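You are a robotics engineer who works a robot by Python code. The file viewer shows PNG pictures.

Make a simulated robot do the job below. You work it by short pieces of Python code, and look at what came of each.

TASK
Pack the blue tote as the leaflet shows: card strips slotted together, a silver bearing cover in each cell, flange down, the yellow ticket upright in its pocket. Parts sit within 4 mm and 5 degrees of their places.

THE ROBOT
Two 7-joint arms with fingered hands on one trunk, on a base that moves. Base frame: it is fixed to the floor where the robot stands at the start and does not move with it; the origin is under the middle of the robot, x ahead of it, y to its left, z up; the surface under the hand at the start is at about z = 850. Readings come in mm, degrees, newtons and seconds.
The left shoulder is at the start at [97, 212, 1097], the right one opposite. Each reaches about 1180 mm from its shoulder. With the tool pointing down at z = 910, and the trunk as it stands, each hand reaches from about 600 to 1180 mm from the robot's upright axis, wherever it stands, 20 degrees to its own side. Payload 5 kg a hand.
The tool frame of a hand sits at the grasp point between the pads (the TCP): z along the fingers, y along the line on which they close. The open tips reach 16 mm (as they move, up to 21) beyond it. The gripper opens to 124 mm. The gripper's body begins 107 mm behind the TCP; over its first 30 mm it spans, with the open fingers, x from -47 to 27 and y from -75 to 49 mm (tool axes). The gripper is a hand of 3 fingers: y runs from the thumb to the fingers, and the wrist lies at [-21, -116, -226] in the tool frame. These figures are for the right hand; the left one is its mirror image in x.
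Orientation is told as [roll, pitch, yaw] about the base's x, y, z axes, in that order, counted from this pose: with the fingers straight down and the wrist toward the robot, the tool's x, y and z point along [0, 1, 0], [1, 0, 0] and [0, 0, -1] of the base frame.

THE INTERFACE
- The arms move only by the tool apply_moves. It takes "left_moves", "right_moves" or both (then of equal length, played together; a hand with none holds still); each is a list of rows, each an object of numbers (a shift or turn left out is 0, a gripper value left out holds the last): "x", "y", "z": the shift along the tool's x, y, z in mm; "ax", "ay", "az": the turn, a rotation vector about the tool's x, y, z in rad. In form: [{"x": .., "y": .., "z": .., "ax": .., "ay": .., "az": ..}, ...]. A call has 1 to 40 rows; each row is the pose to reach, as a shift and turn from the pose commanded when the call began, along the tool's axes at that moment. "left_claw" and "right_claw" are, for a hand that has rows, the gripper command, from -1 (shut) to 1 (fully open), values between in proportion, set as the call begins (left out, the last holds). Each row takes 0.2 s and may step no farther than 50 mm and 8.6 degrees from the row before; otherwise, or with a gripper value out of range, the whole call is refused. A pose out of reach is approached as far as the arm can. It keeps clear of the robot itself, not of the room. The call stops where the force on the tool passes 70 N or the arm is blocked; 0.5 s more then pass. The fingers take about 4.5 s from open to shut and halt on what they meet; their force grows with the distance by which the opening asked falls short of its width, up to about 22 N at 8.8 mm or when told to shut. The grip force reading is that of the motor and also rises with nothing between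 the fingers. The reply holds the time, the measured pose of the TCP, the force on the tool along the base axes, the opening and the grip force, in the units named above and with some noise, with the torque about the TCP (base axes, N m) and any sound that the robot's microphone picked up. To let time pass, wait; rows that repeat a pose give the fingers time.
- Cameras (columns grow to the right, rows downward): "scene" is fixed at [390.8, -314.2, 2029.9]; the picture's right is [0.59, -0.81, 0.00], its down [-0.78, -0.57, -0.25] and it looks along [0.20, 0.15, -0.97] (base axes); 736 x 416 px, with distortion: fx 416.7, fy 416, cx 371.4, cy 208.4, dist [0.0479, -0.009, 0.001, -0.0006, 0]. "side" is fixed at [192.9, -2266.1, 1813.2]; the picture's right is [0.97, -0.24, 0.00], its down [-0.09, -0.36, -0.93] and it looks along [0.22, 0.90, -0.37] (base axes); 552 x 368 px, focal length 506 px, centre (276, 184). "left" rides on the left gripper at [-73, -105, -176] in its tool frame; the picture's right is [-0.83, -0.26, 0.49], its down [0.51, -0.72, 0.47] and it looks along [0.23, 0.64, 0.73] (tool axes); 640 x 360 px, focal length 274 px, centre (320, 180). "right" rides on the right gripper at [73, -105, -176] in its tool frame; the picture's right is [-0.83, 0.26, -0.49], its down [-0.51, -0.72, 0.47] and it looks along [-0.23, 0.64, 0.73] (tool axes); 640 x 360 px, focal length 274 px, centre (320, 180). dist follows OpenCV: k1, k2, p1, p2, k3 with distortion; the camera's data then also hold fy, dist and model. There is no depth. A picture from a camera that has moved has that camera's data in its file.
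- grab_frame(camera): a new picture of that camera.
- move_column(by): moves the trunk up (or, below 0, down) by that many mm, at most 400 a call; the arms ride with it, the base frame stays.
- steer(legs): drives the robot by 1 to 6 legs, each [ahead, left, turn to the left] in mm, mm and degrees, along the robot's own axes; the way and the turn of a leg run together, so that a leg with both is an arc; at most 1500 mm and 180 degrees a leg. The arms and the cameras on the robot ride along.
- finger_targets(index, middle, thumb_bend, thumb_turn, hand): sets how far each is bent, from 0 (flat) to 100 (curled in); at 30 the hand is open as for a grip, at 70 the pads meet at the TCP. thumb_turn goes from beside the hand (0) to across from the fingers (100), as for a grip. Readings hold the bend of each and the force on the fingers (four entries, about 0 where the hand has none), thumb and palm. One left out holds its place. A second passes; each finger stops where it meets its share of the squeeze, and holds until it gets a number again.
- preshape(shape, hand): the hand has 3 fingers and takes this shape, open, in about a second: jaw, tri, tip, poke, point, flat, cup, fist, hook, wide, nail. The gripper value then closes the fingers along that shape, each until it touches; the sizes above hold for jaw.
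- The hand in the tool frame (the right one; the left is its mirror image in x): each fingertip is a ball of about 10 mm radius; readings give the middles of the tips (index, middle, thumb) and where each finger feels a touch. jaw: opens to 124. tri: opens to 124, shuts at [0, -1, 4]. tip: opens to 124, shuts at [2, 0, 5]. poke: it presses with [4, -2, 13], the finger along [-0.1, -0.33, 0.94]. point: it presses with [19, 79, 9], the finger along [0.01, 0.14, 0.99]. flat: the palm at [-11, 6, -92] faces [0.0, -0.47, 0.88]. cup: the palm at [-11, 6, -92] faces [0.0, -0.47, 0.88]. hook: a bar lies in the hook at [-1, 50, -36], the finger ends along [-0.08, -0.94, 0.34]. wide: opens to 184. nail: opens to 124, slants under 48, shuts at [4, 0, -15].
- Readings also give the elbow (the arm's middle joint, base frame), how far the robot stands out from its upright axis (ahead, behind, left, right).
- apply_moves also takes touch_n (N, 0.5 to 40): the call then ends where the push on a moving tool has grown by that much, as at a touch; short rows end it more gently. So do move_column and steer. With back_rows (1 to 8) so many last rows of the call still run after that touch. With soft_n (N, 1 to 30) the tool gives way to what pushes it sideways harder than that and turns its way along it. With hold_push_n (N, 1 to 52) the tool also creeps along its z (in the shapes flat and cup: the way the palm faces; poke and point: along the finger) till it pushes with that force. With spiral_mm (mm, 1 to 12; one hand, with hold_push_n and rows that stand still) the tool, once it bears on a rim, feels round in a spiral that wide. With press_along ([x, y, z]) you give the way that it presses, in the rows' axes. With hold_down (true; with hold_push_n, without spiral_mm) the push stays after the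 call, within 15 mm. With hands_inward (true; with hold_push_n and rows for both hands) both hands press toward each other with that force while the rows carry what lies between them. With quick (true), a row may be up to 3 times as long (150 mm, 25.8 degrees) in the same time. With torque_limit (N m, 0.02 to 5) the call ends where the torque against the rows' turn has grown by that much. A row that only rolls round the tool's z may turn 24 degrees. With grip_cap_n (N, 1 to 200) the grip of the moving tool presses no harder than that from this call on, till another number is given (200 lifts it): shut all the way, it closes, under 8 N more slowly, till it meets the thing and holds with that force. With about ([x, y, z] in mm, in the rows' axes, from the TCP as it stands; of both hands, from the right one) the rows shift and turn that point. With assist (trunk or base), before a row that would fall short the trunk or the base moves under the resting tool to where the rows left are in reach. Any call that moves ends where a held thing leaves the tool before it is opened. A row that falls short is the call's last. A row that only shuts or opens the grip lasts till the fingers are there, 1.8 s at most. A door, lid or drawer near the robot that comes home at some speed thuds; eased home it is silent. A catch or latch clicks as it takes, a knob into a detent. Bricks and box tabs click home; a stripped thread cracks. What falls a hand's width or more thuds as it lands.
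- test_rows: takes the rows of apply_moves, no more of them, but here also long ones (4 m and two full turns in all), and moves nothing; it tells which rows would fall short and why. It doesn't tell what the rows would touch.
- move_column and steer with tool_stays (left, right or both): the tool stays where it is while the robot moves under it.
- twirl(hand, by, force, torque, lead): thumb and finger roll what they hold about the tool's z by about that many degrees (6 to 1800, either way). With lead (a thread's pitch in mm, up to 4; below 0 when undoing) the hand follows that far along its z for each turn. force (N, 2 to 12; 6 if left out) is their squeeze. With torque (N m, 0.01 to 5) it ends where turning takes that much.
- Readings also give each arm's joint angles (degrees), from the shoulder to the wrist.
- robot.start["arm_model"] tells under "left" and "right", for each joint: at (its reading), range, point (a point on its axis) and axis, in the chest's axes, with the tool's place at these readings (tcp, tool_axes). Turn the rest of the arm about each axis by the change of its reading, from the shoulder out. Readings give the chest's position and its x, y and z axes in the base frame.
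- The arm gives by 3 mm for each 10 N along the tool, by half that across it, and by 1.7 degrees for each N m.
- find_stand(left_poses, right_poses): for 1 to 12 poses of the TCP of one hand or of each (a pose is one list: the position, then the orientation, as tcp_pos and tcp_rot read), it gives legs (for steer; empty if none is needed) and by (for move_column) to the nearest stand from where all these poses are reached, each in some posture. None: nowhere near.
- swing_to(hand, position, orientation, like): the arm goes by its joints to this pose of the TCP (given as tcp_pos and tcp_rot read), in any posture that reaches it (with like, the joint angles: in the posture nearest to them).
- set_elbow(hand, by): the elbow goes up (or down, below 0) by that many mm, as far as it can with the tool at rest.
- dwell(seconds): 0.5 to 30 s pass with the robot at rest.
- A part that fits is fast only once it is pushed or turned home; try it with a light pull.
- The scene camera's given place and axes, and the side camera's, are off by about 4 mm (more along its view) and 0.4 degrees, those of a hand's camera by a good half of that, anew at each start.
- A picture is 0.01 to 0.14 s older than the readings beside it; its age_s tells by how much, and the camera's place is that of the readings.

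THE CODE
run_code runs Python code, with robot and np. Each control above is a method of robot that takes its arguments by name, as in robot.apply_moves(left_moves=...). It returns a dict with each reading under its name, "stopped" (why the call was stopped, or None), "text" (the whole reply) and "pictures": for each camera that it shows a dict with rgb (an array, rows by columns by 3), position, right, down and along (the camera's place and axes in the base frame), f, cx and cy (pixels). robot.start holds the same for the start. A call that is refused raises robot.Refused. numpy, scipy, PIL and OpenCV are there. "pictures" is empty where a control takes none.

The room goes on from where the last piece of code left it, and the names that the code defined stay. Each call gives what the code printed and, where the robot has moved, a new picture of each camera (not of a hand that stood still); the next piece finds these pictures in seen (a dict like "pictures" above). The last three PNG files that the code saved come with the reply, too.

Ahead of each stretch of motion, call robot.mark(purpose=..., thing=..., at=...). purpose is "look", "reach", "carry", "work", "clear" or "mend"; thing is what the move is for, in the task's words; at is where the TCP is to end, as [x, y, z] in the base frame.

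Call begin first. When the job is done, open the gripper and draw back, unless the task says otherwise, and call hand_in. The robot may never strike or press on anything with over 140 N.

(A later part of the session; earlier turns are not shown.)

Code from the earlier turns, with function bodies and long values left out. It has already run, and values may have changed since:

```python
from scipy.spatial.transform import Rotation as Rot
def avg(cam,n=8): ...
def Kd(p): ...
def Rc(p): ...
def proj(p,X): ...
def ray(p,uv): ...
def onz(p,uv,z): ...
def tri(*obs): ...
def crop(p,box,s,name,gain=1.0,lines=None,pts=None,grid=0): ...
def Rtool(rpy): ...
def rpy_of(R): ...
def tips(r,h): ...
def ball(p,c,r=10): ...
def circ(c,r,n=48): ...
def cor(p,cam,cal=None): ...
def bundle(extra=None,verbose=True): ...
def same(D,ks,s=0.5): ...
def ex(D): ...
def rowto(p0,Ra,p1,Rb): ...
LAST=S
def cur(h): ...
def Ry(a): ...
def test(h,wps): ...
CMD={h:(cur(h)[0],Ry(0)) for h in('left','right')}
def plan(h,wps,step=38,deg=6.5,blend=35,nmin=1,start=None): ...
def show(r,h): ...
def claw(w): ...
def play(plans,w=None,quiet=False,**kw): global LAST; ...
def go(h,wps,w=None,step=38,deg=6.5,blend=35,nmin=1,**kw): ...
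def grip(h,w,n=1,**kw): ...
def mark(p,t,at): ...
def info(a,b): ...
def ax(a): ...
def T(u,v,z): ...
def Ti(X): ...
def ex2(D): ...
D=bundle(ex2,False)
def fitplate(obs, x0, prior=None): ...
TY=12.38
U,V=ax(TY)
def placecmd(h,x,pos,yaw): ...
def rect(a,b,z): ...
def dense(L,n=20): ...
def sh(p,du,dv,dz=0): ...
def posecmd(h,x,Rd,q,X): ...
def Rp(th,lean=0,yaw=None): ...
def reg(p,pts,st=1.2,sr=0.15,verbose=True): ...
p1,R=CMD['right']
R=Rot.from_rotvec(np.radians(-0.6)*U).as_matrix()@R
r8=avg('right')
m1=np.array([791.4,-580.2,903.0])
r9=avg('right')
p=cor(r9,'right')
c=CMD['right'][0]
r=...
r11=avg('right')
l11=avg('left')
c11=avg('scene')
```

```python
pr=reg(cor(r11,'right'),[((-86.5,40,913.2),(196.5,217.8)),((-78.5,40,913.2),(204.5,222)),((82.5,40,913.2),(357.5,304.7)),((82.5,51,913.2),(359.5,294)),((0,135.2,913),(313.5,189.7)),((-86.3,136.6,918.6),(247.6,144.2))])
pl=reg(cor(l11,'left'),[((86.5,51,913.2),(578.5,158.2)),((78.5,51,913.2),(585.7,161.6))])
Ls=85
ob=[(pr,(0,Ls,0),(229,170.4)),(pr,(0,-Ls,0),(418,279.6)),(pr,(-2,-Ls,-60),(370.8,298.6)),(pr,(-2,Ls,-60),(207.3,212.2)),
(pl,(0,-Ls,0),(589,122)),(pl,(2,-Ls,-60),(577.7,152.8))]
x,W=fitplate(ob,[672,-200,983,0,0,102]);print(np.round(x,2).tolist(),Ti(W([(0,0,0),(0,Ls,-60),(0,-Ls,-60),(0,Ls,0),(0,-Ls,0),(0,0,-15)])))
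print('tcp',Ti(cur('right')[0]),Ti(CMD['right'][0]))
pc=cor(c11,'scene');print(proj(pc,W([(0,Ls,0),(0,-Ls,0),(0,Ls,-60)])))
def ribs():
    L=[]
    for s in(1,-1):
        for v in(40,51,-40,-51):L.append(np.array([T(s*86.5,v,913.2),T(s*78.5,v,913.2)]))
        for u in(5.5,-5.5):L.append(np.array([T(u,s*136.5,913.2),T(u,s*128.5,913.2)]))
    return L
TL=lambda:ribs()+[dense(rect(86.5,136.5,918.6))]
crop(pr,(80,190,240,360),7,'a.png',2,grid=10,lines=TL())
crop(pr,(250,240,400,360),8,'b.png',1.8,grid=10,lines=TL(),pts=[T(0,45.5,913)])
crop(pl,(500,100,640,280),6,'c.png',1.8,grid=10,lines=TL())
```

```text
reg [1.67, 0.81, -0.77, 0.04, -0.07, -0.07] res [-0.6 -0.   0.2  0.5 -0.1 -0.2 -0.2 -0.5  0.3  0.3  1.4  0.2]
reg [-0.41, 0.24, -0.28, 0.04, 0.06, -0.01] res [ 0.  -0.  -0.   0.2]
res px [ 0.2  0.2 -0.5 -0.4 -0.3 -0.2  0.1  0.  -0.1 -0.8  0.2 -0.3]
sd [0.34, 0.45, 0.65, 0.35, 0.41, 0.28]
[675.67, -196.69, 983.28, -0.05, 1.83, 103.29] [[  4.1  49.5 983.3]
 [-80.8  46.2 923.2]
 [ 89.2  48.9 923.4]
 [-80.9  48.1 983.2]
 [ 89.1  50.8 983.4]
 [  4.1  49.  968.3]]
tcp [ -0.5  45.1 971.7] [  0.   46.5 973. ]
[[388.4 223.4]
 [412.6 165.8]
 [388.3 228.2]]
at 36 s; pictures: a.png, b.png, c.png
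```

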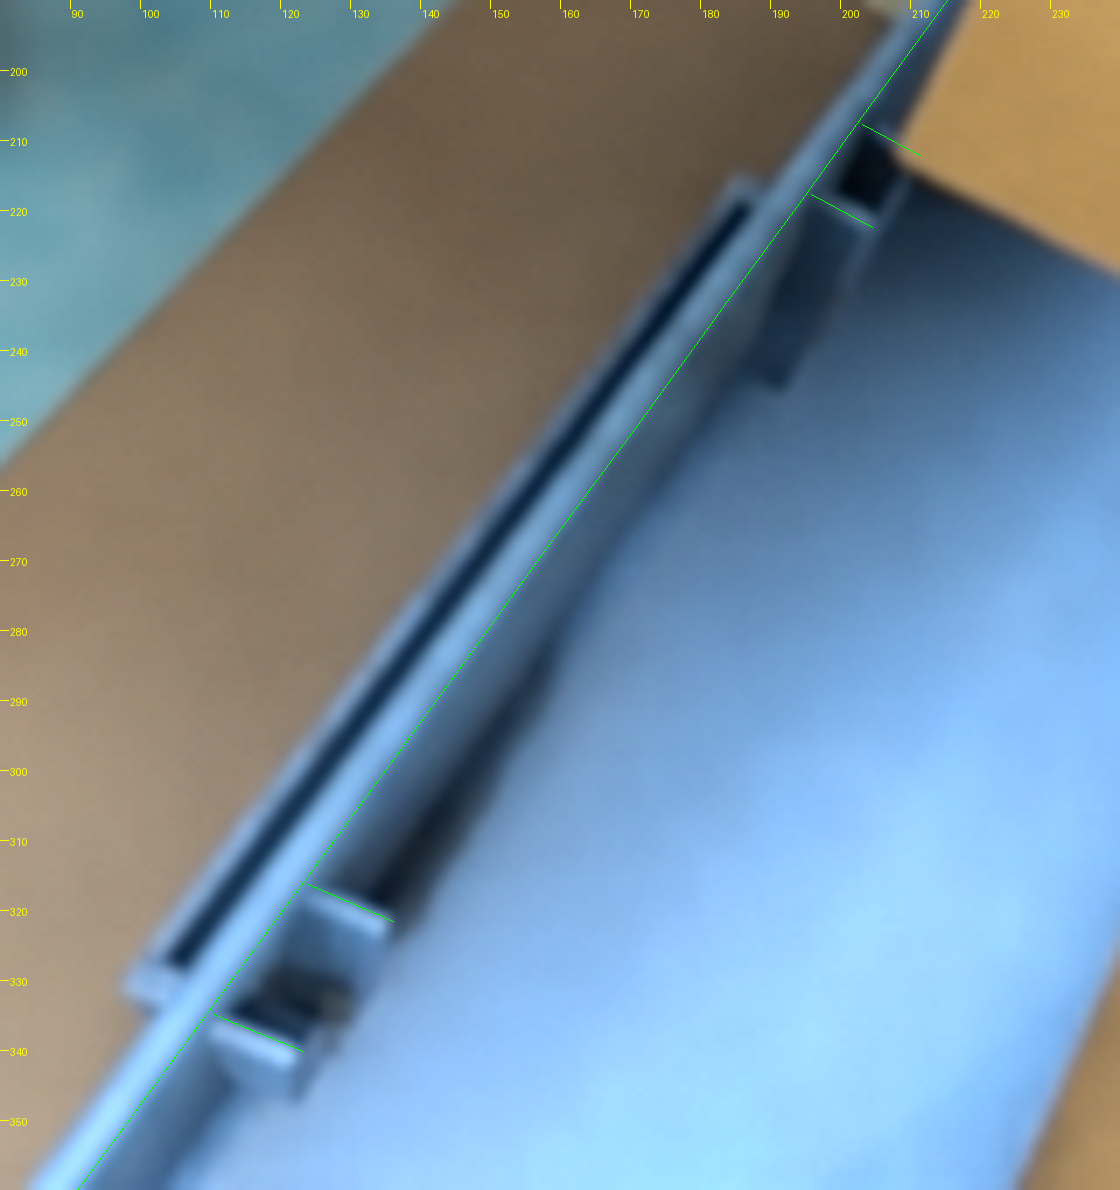

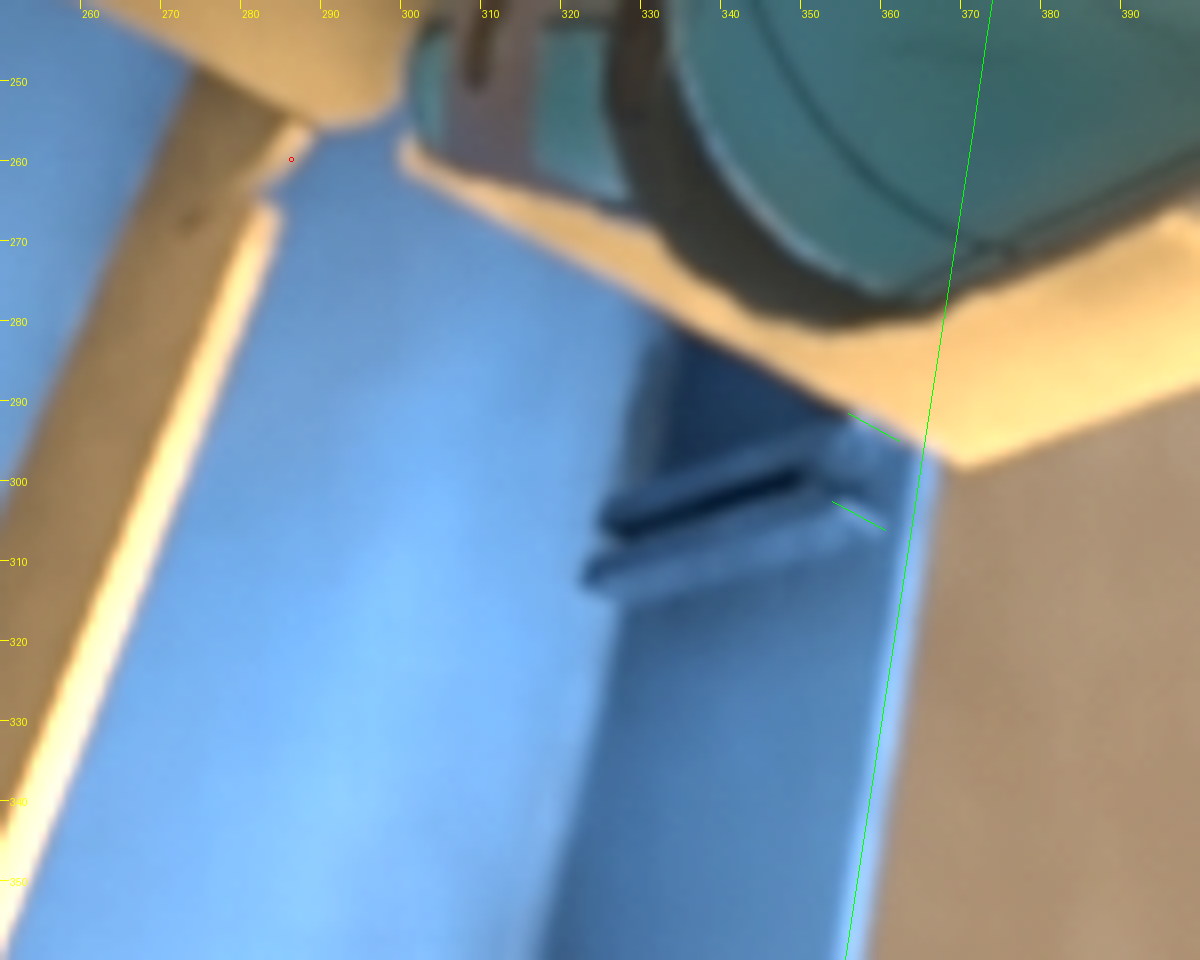

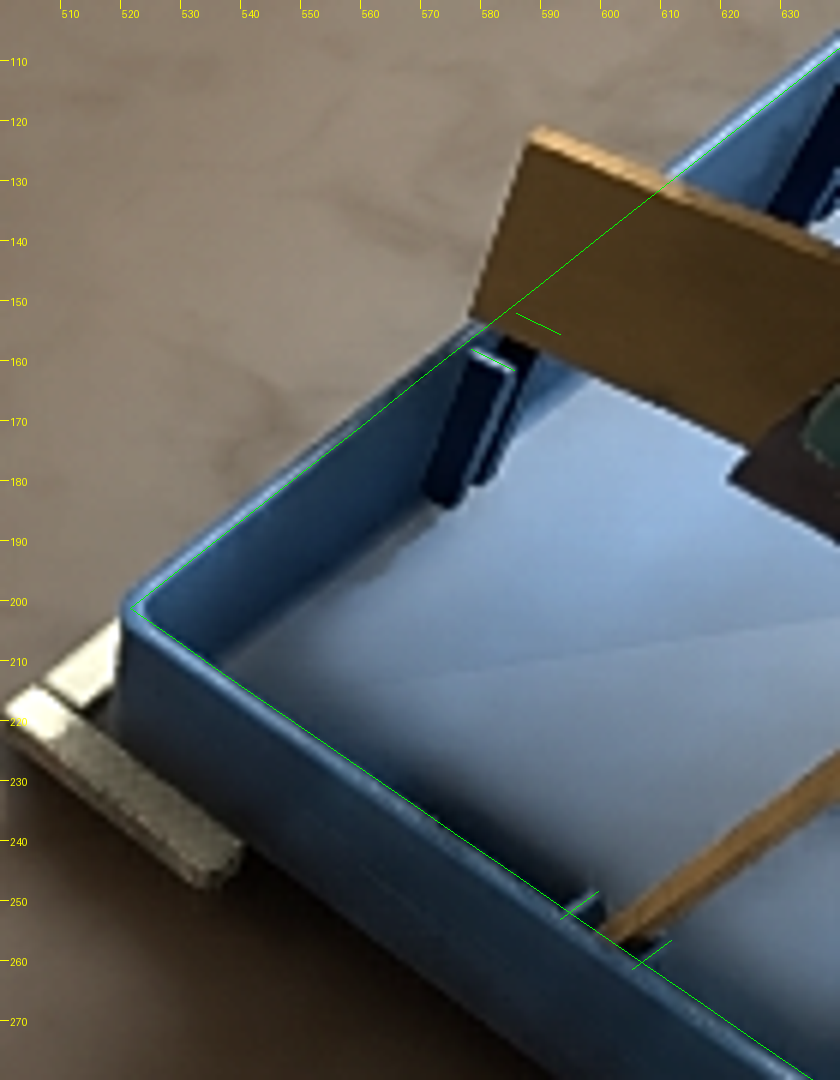

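```python
Rd=Rp(0,0,TY+90)
seq=[posecmd('right',x,Rd,(0,0,-60),T(u,v,z)) for u,v,z in ((2,46.4,923),(0.3,45.5,922),(0,45.4,920.5),(0,45.4,918.5),(0,45.4,916),(0,45.4,913.5),(0,45.4,911))]
r=play({'right':seq},touch_n=3)
r12=avg('right');l12=avg('left')
crop(r12,(170,130,430,330),5.5,'a.png',1.6,grid=10)
crop(l12,(550,110,640,230),9,'b.png',1.6,grid=10)
```

```text
right t 37.9 stop None pos [668.4, -205.7, 959.5] rot [0.2, -3.6, 103.2] F [-0.6, 0.2, 0.0] T [0.01, -0.01, -0.05] w 0.2 gf 22.3 ff [15.0, 6.6, 0.0, 0.1, 21.6, 0.0] tips [[6.7, 9.1, 4.8], [-16.5, 8.6, 4.5], [-0.5, -7.9, 3.5]] J [-22.3, 125.7, 56.4, 101.4, 146.5, -65.4, -75.3] elb [363.5, -583.6, 1239.3] cmd [ 669.1 -205.   960.6]
    right_touch [[7.4, 1.9, 4.7], [-15.7, 2.4, 3.2], [-0.2, -1.1, 4.3]]
    right joints allow a turn about the tool's z of [70.0, -120.0]
at 38 s; pictures: scene, right, side, a.png, b.png
```

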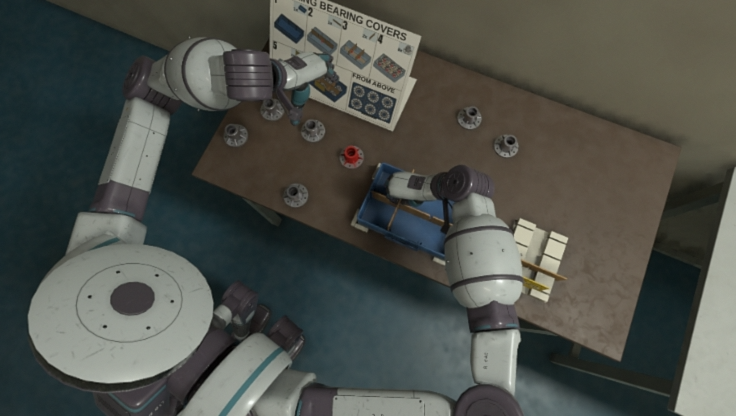

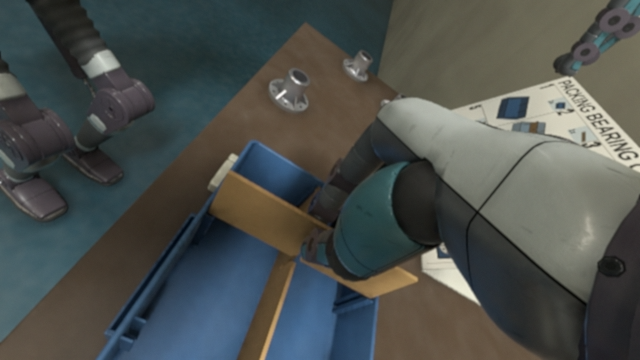

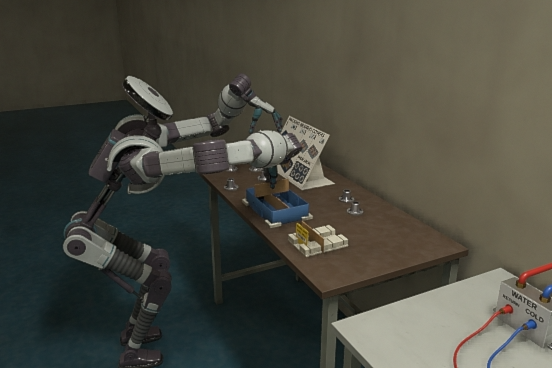

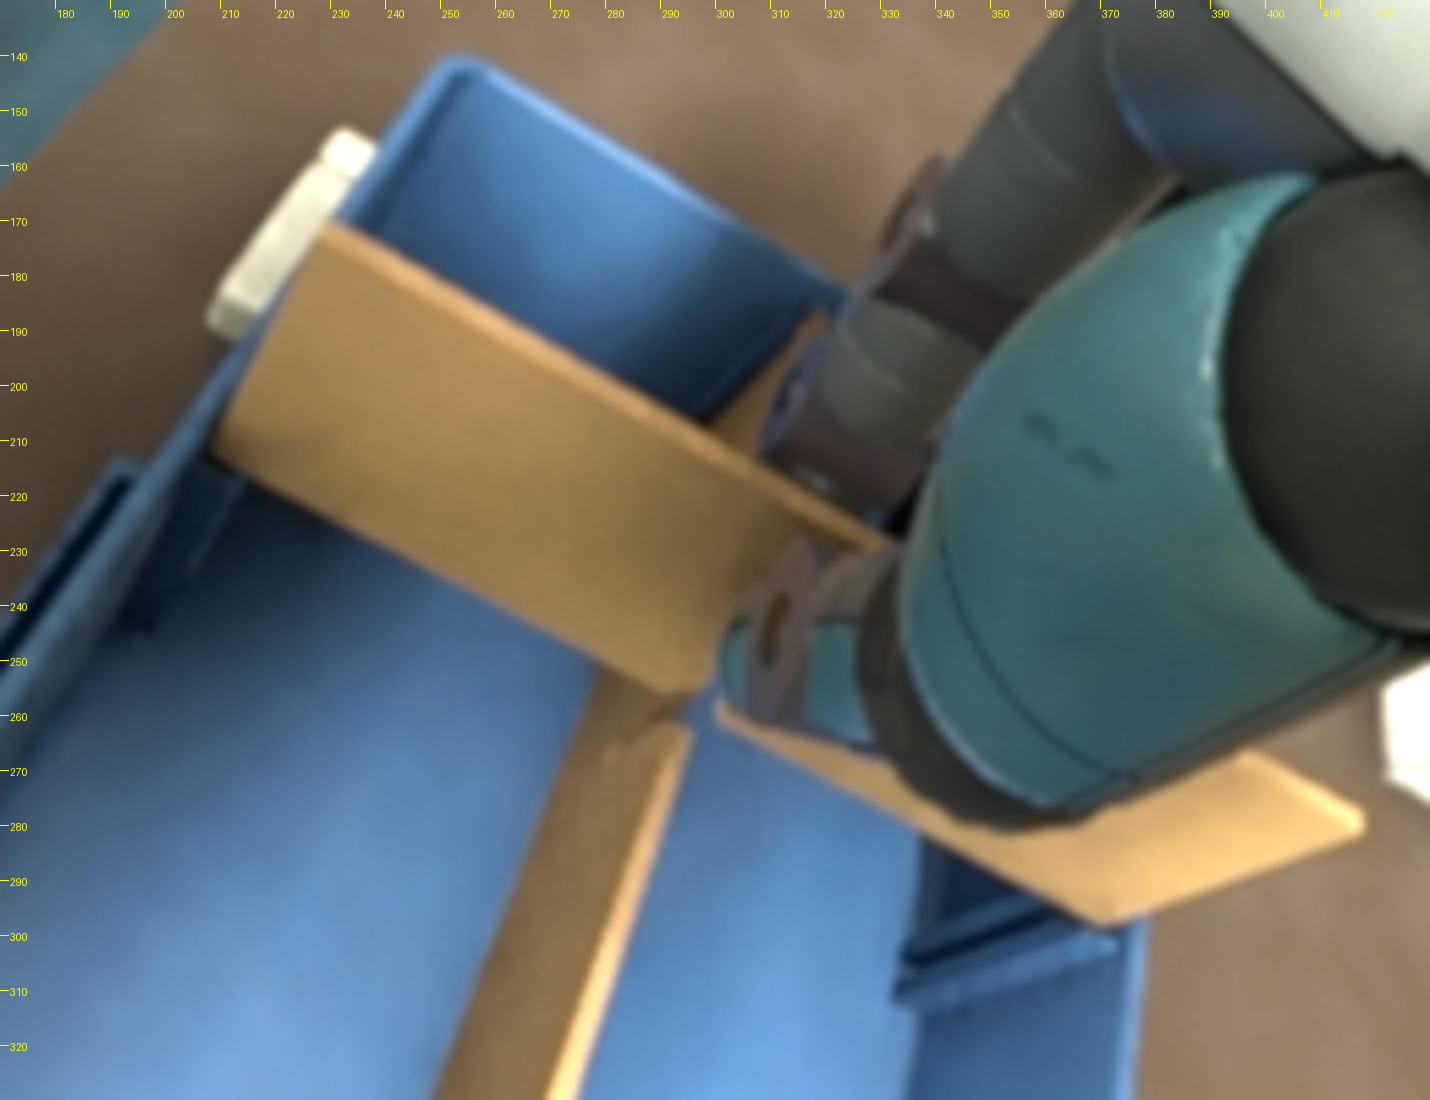

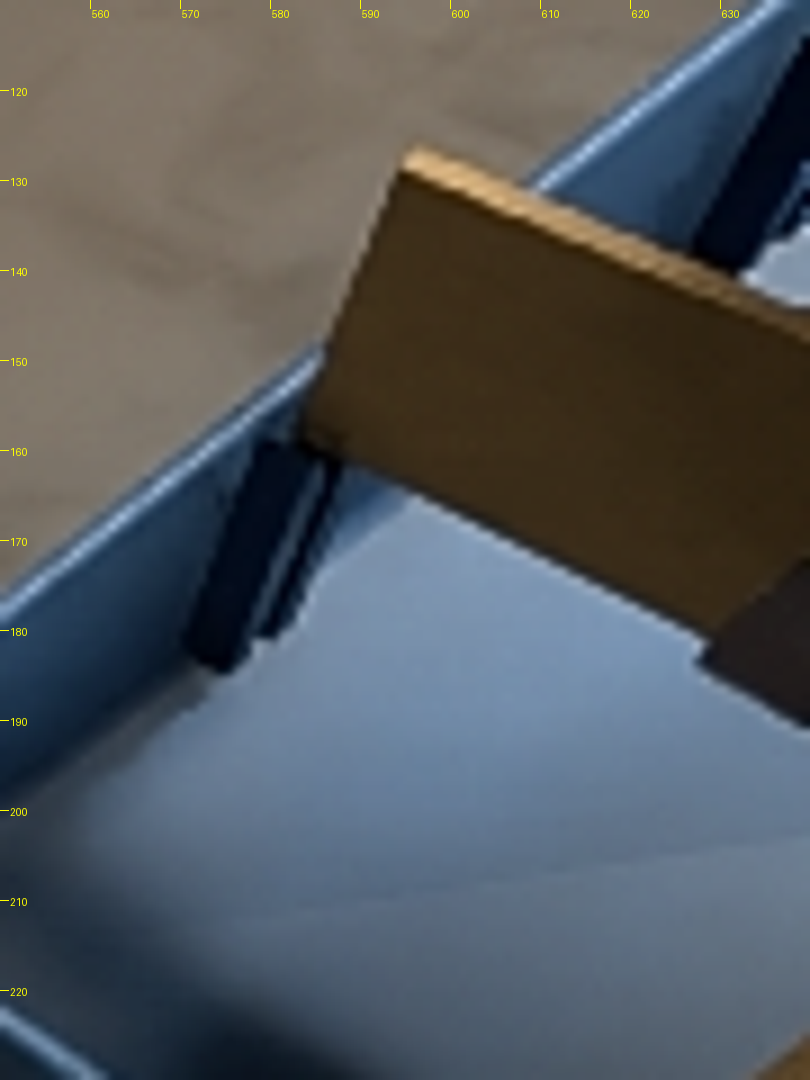

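```python
p1,R=CMD['right']
r=play({'right':[(p1-[0,0,d],R) for d in (3,6.5,10,14.5,19,24,29,34,39,44,48.5,52,55,57,58.5,60,61)]},touch_n=4)
r13=avg('right');l13=avg('left')
crop(r13,(170,130,450,340),5,'a.png',1.6,grid=10)
crop(l13,(550,110,640,230),8,'b.png',1.6,grid=10)
```

```text
right t 40.2 stop stopped in row 9 (right hand): the force on the tool changed by as much as was asked; the commanded pose now lies on the row's line, as far along as the tool got pos [670.1, -205.0, 931.4] rot [0.2, -3.6, 103.1] F [0.3, 1.6, 0.5] T [0.01, -0.03, -0.04] w 0.2 gf 22.1 ff [15.3, 6.9, 0.0, 0.0, 22.0, 0.1] tips [[10.1, 9.1, 5.1], [-16.5, 8.6, 4.5], [-0.2, -7.5, 4.5]] J [-24.5, 125.6, 55.8, 101.7, 145.6, -63.4, -76.6] elb [368.0, -583.2, 1230.7] cmd [ 670.1 -205.   931.4]
    right_touch [[10.1, 1.7, 5.1], [-16.6, 2.0, 3.9], [0.3, -1.3, 4.4]]
    right joints allow a turn about the tool's z of [70.0, -120.0]
    stopped in row 9 (right hand) the force on the tool changed by as much as was asked; the commanded pose now lies on the row's line, as far along as the tool got
at 40 s; pictures: scene, right, side, a.png, b.png
```

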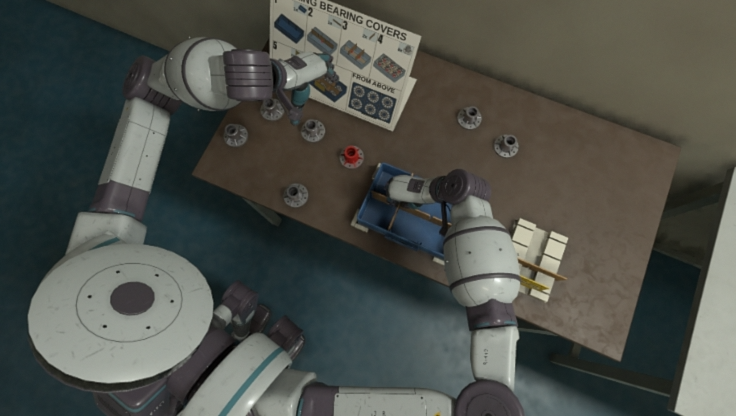

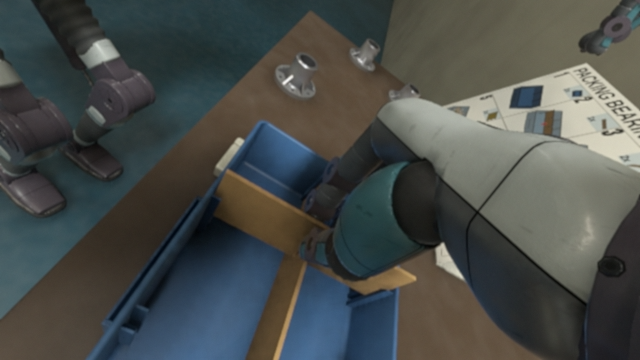

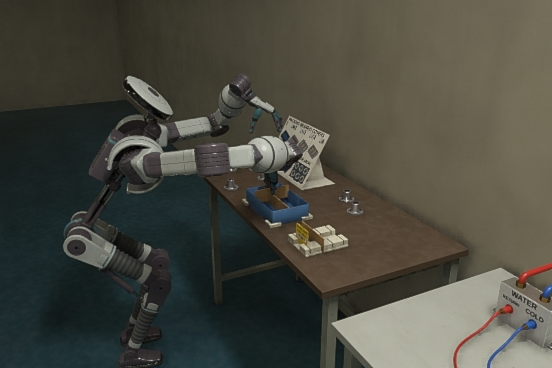

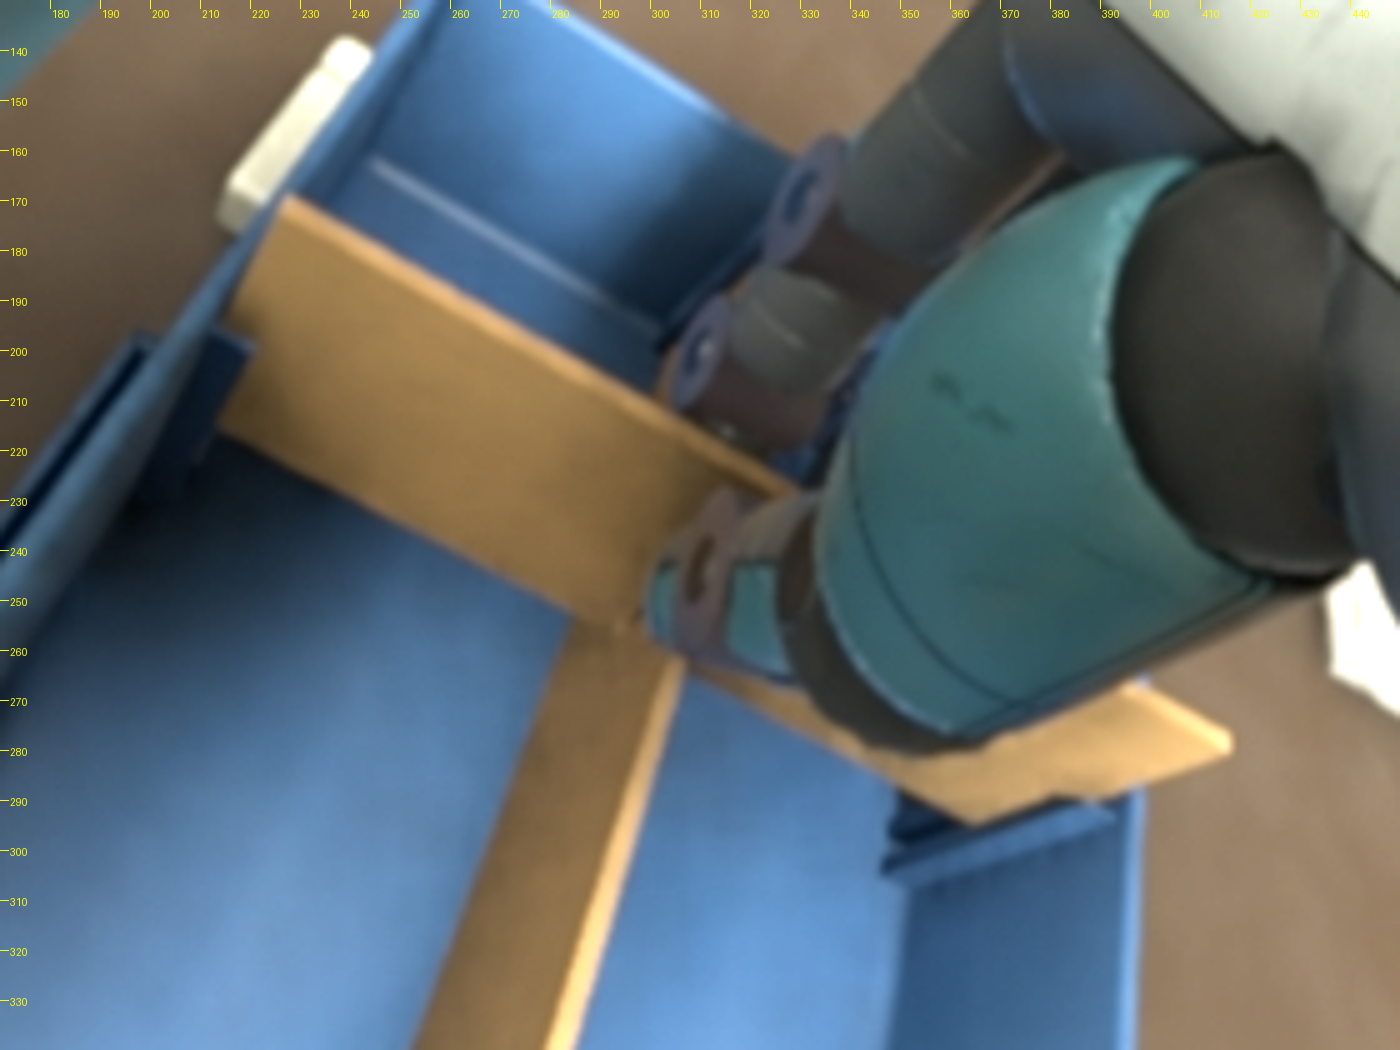

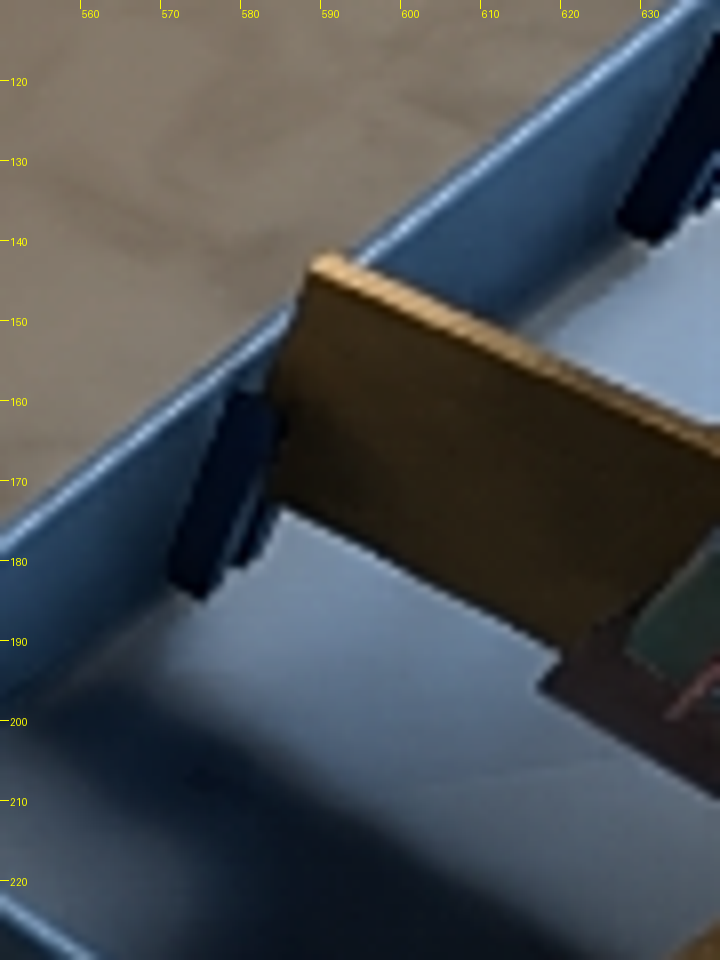

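```python
mark('clear','first short card strip',CMD['right'][0])
r=grip('right',14)
print([l for l in r['text'].split('\n') if 'sound' in l or 'heard' in l])
r13=avg('right');l13=avg('left')
crop(r13,(170,130,450,340),5,'a.png',1.6,grid=10)
crop(l13,(550,110,640,230),8,'b.png',1.6,grid=10)
```

```text
right t 41.4 stop None pos [670.1, -205.3, 931.4] rot [0.2, -3.6, 103.2] F [0.2, 0.0, 0.3] T [0.0, 0.0, 0.0] w 20.0 gf 0.1 ff [0.0, 0.1, 0.0, 0.0, 0.9, 0.0] tips [[9.2, 18.2, 5.0], [-16.3, 18.2, 6.0], [0.6, -20.3, 3.1]] J [-24.5, 125.6, 55.8, 101.6, 145.6, -63.5, -76.7] elb [368.0, -583.2, 1230.7] cmd [ 670.1 -205.   931.4]
    left_mean force [0.08, -0.04, 0.02]
    right_mean force [-0.15, 0.38, 1.14]
    right_touch [None, None, [-0.5, -24.1, 14.7]]
    right joints allow a turn about the tool's z of [70.0, -120.0]
[]
at 41 s; pictures: scene, right, side, a.png, b.png
```

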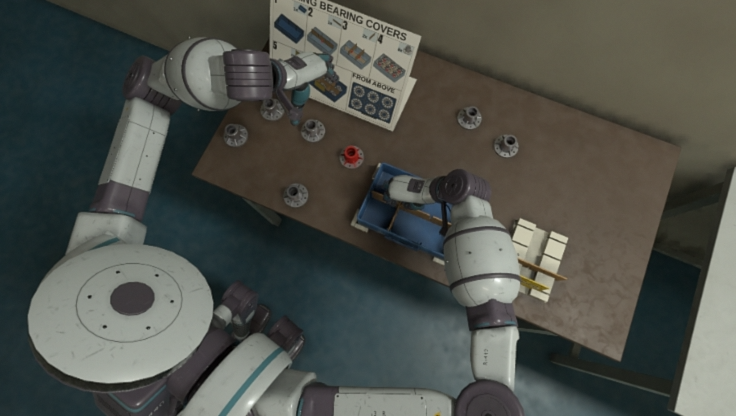

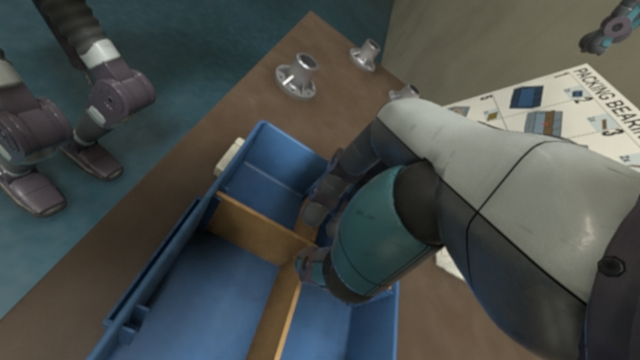

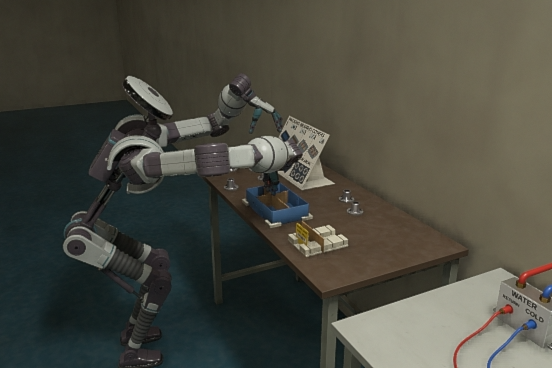

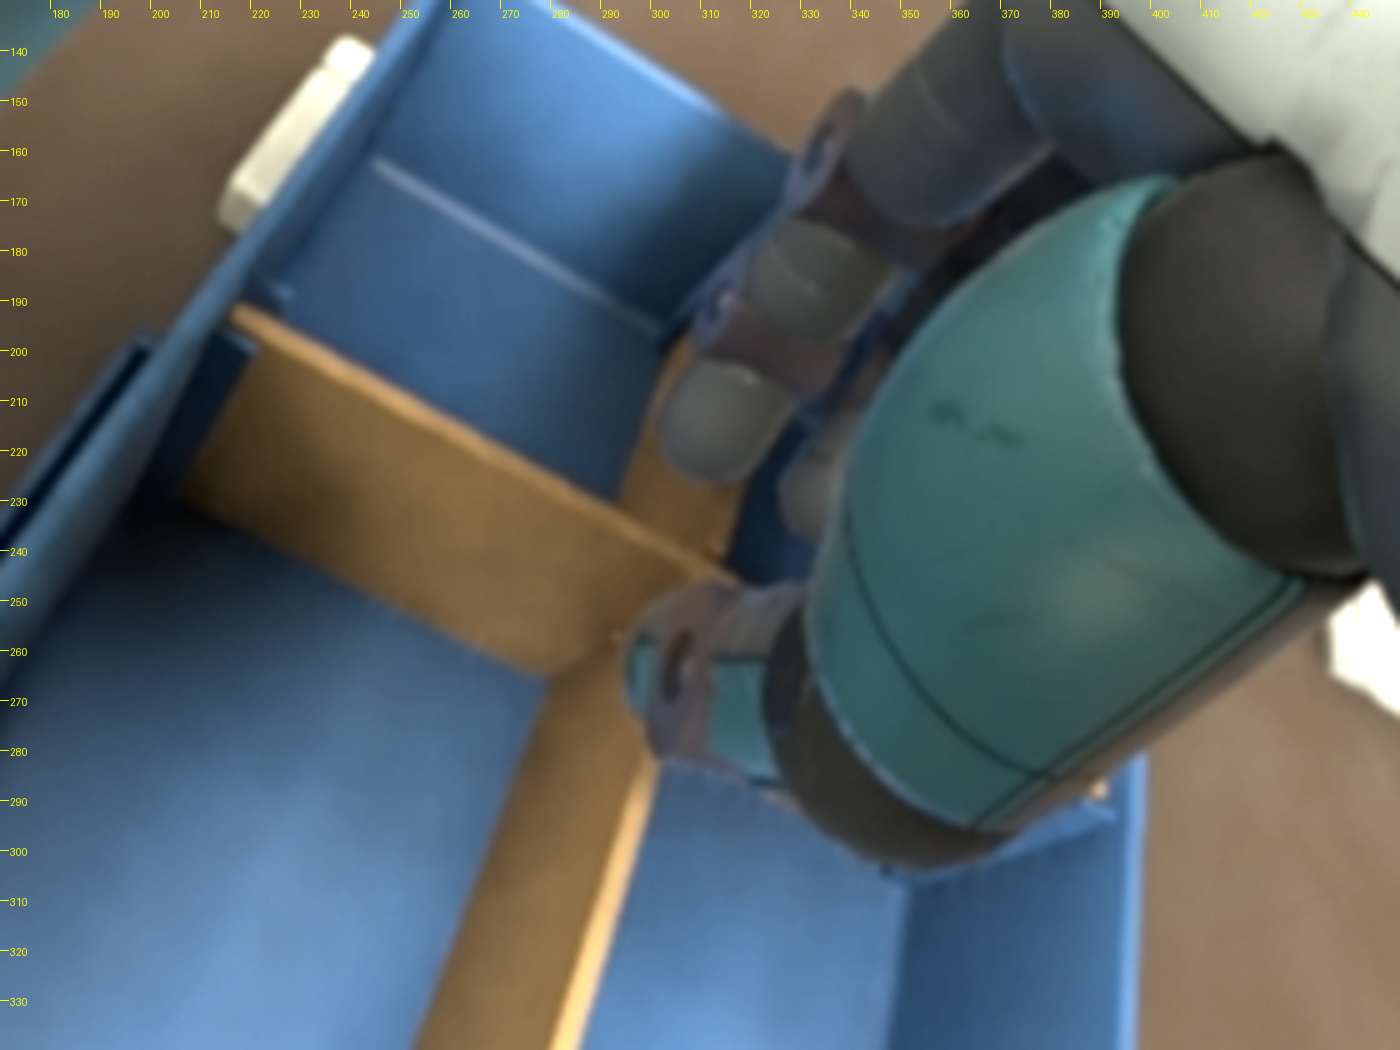

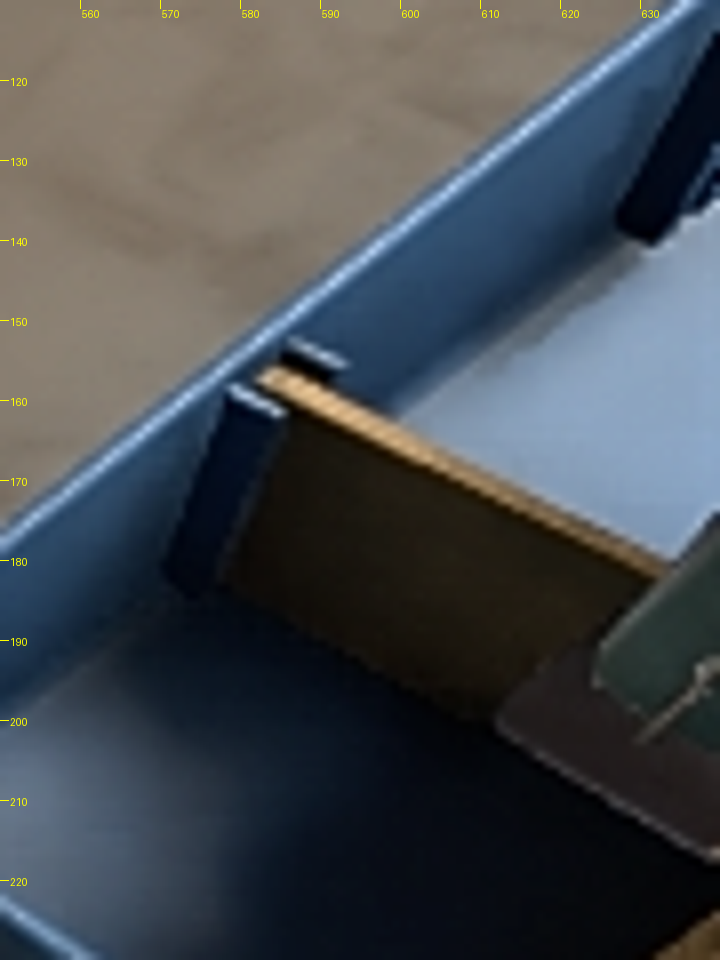

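```python
c=CMD['right'][0]
p9=cor(r9,'right');a,b=onz(p9,(175.3,246),914),onz(p9,(382,350.2),914);print(a,b,D['S2L'],D['S2R'],onz(p9,(198,350.5),933.3))
m2=(D['S2L']+D['S2R'])/2+37*V+2*U;m2[2]=903
o2=[0,4,14]
mark('reach','second short card strip',m2)
r=go('right',[((c[0],c[1],995),[0,-3,100],(35,45)),((m2[0],m2[1],995),o2,(55,30)),((m2[0],m2[1],950),o2)],w=16,step=36,deg=7)
r14=avg('right');s14=avg('side');p=cor(r14,'right')
crop(p,(150,130,450,360),4.5,'a.png',1.3,grid=10,pts=[D[k] for k in('S2L','S2R','TkL','TkR')])
q=cor(s14,'side');crop(q,(265,160,365,260),10,'c.png',1.7,grid=10,lines=[ball(q,c) for c in tips(LAST,'right')])
```

```text
[ 723.8 -506.5  914. ] [ 760.  -673.4  914. ] [ 723.7 -507.5  914.5] [ 761.1 -674.4  914.4] [ 687.4 -555.7  933.3]
right t 45.7 stop None pos [737.5, -555.0, 949.2] rot [-0.1, 4.1, 14.4] F [0.3, -0.2, 0.0] T [-0.04, 0.03, -0.02] w 15.8 gf 0.1 ff [0.0, 0.1, 0.0, 0.1, 0.1, 0.0] tips [[7.6, 17.9, 4.2], [-14.7, 16.8, 4.9], [-0.5, -19.4, 3.8]] J [2.3, 107.2, 30.4, 94.3, 105.1, -52.2, -1.9] elb [211.2, -662.7, 1215.5] cmd [ 736.4 -554.4  950. ]
    right joints allow a turn about the tool's z of [190.0, -150.0]
at 46 s; pictures: scene, right, side, a.png, c.png
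```

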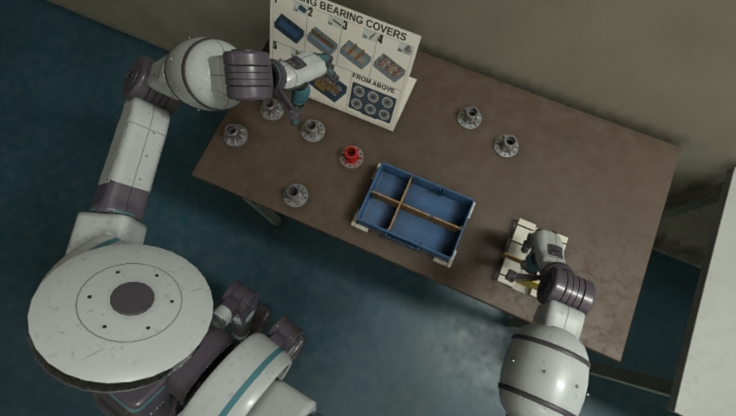

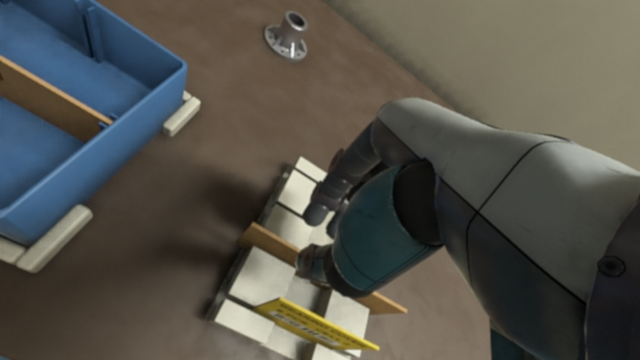

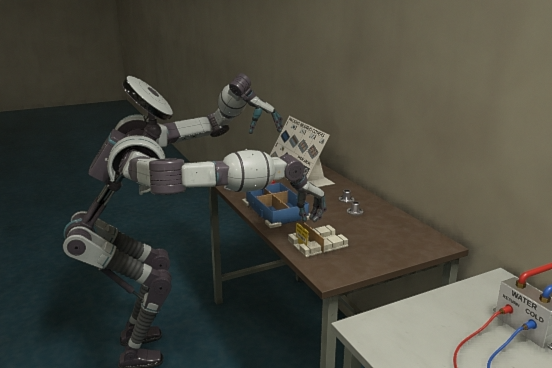

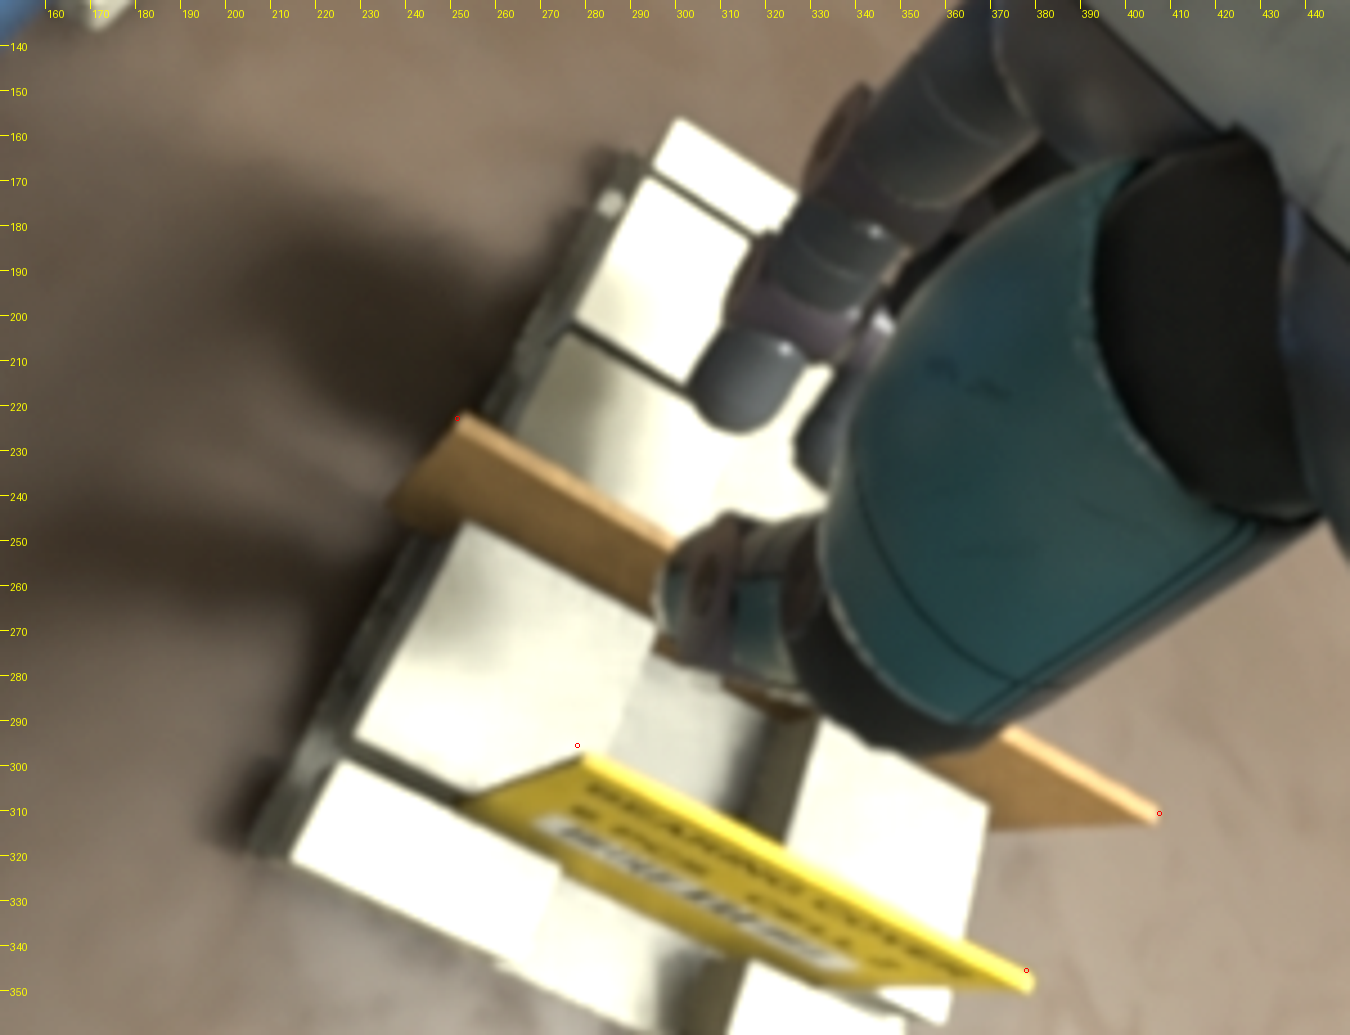

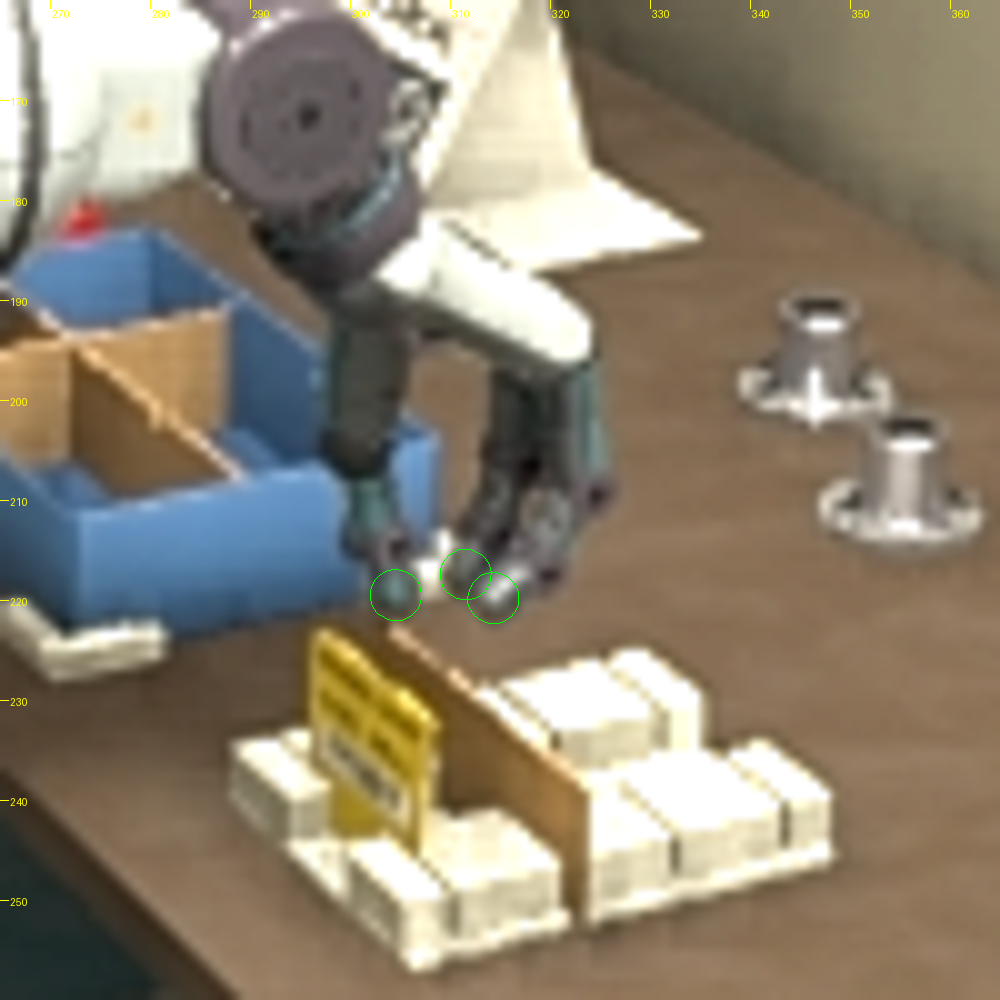

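```python
r=go('right',[(m2+[-1.2,0.3,0.8],o2)],step=13)
assert np.linalg.norm(r['right_wrist_force'])<2.5
r=grip('right',0,n=2)
assert r['right_gripper_force']>15 and min(r['right_finger forces'][:2])>3
c=CMD['right'][0]
mark('carry','second short card strip',T(-39,-45.5,901))
o=[0,0.5,103.6]
r=go('right',[((c[0],c[1],1020),o2,(35,55)),(T(-39,-45,1010),o,(50,22)),(T(-39,-45,974),o)],step=32,deg=6.5)
r15=avg('right');l15=avg('left');c15=avg('scene')
crop(r15,(215,150,475,350),5.5,'a.png',1.6,grid=10)
crop(l15,(570,60,640,190),8,'b.png',1.6,grid=10)
crop(c15,(345,155,485,275),8,'c.png',1.5,grid=10)
```

```text
right t 47.4 stop None pos [737.2, -554.7, 903.7] rot [-0.1, 4.1, 14.4] F [0.4, 0.0, -0.8] T [0.01, 0.02, 0.0] w 15.8 gf 0.0 ff [0.1, 0.1, 0.1, 0.1, 0.0, 0.0] tips [[7.6, 17.9, 4.2], [-14.7, 16.8, 4.9], [-0.5, -19.4, 3.8]] J [-0.8, 106.6, 29.0, 95.2, 103.5, -47.7, -1.6] elb [214.8, -661.3, 1203.4] cmd [ 735.2 -554.1  903.8]
    right joints allow a turn about the tool's z of [190.0, -160.0]
right t 49.1 stop None pos [736.8, -554.6, 903.5] rot [-0.1, 4.1, 14.4] F [-1.6, 0.1, 0.4] T [-0.02, 0.01, -0.02] w 0.0 gf 22.2 ff [12.3, 5.9, 0.1, 0.0, 19.8, 0.0] tips [[7.3, 7.7, 3.3], [-15.1, 7.8, 4.4], [0.3, -9.3, 3.0]] J [-0.8, 106.5, 29.0, 95.3, 103.5, -47.7, -1.6] elb [214.8, -661.3, 1203.4] cmd [ 735.2 -554.1  903.8]
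    left_mean force [0.08, -0.01, -0.01]
    right_mean force [-0.7, 0.02, 0.04]
    right_touch [[7.9, 2.3, 3.7], [-14.9, 0.9, 4.4], [-0.6, -1.7, 3.2]]
    right joints allow a turn about the tool's z of [190.0, -160.0]
right t 54.0 stop None pos [654.8, -298.2, 972.7] rot [0.0, 0.8, 103.9] F [-0.7, 0.3, 0.4] T [-0.04, -0.01, 0.01] w 0.0 gf 22.2 ff [12.7, 6.7, 0.0, 0.1, 19.5, 0.0] tips [[7.3, 7.7, 3.3], [-16.1, 8.4, 4.9], [-1.5, -9.3, 2.9]] J [-15.3, 119.8, 50.7, 100.7, 143.1, -73.0, -78.7] elb [313.5, -614.3, 1245.3] cmd [ 653.8 -298.2  974. ]
    right_touch [[7.5, 2.9, 4.0], [-16.6, 1.3, 3.4], [-0.9, -1.2, 2.6]]
    right joints allow a turn about the tool's z of [230.0, -120.0]
at 54 s; pictures: scene, right, side, a.png, b.png, c.png
```

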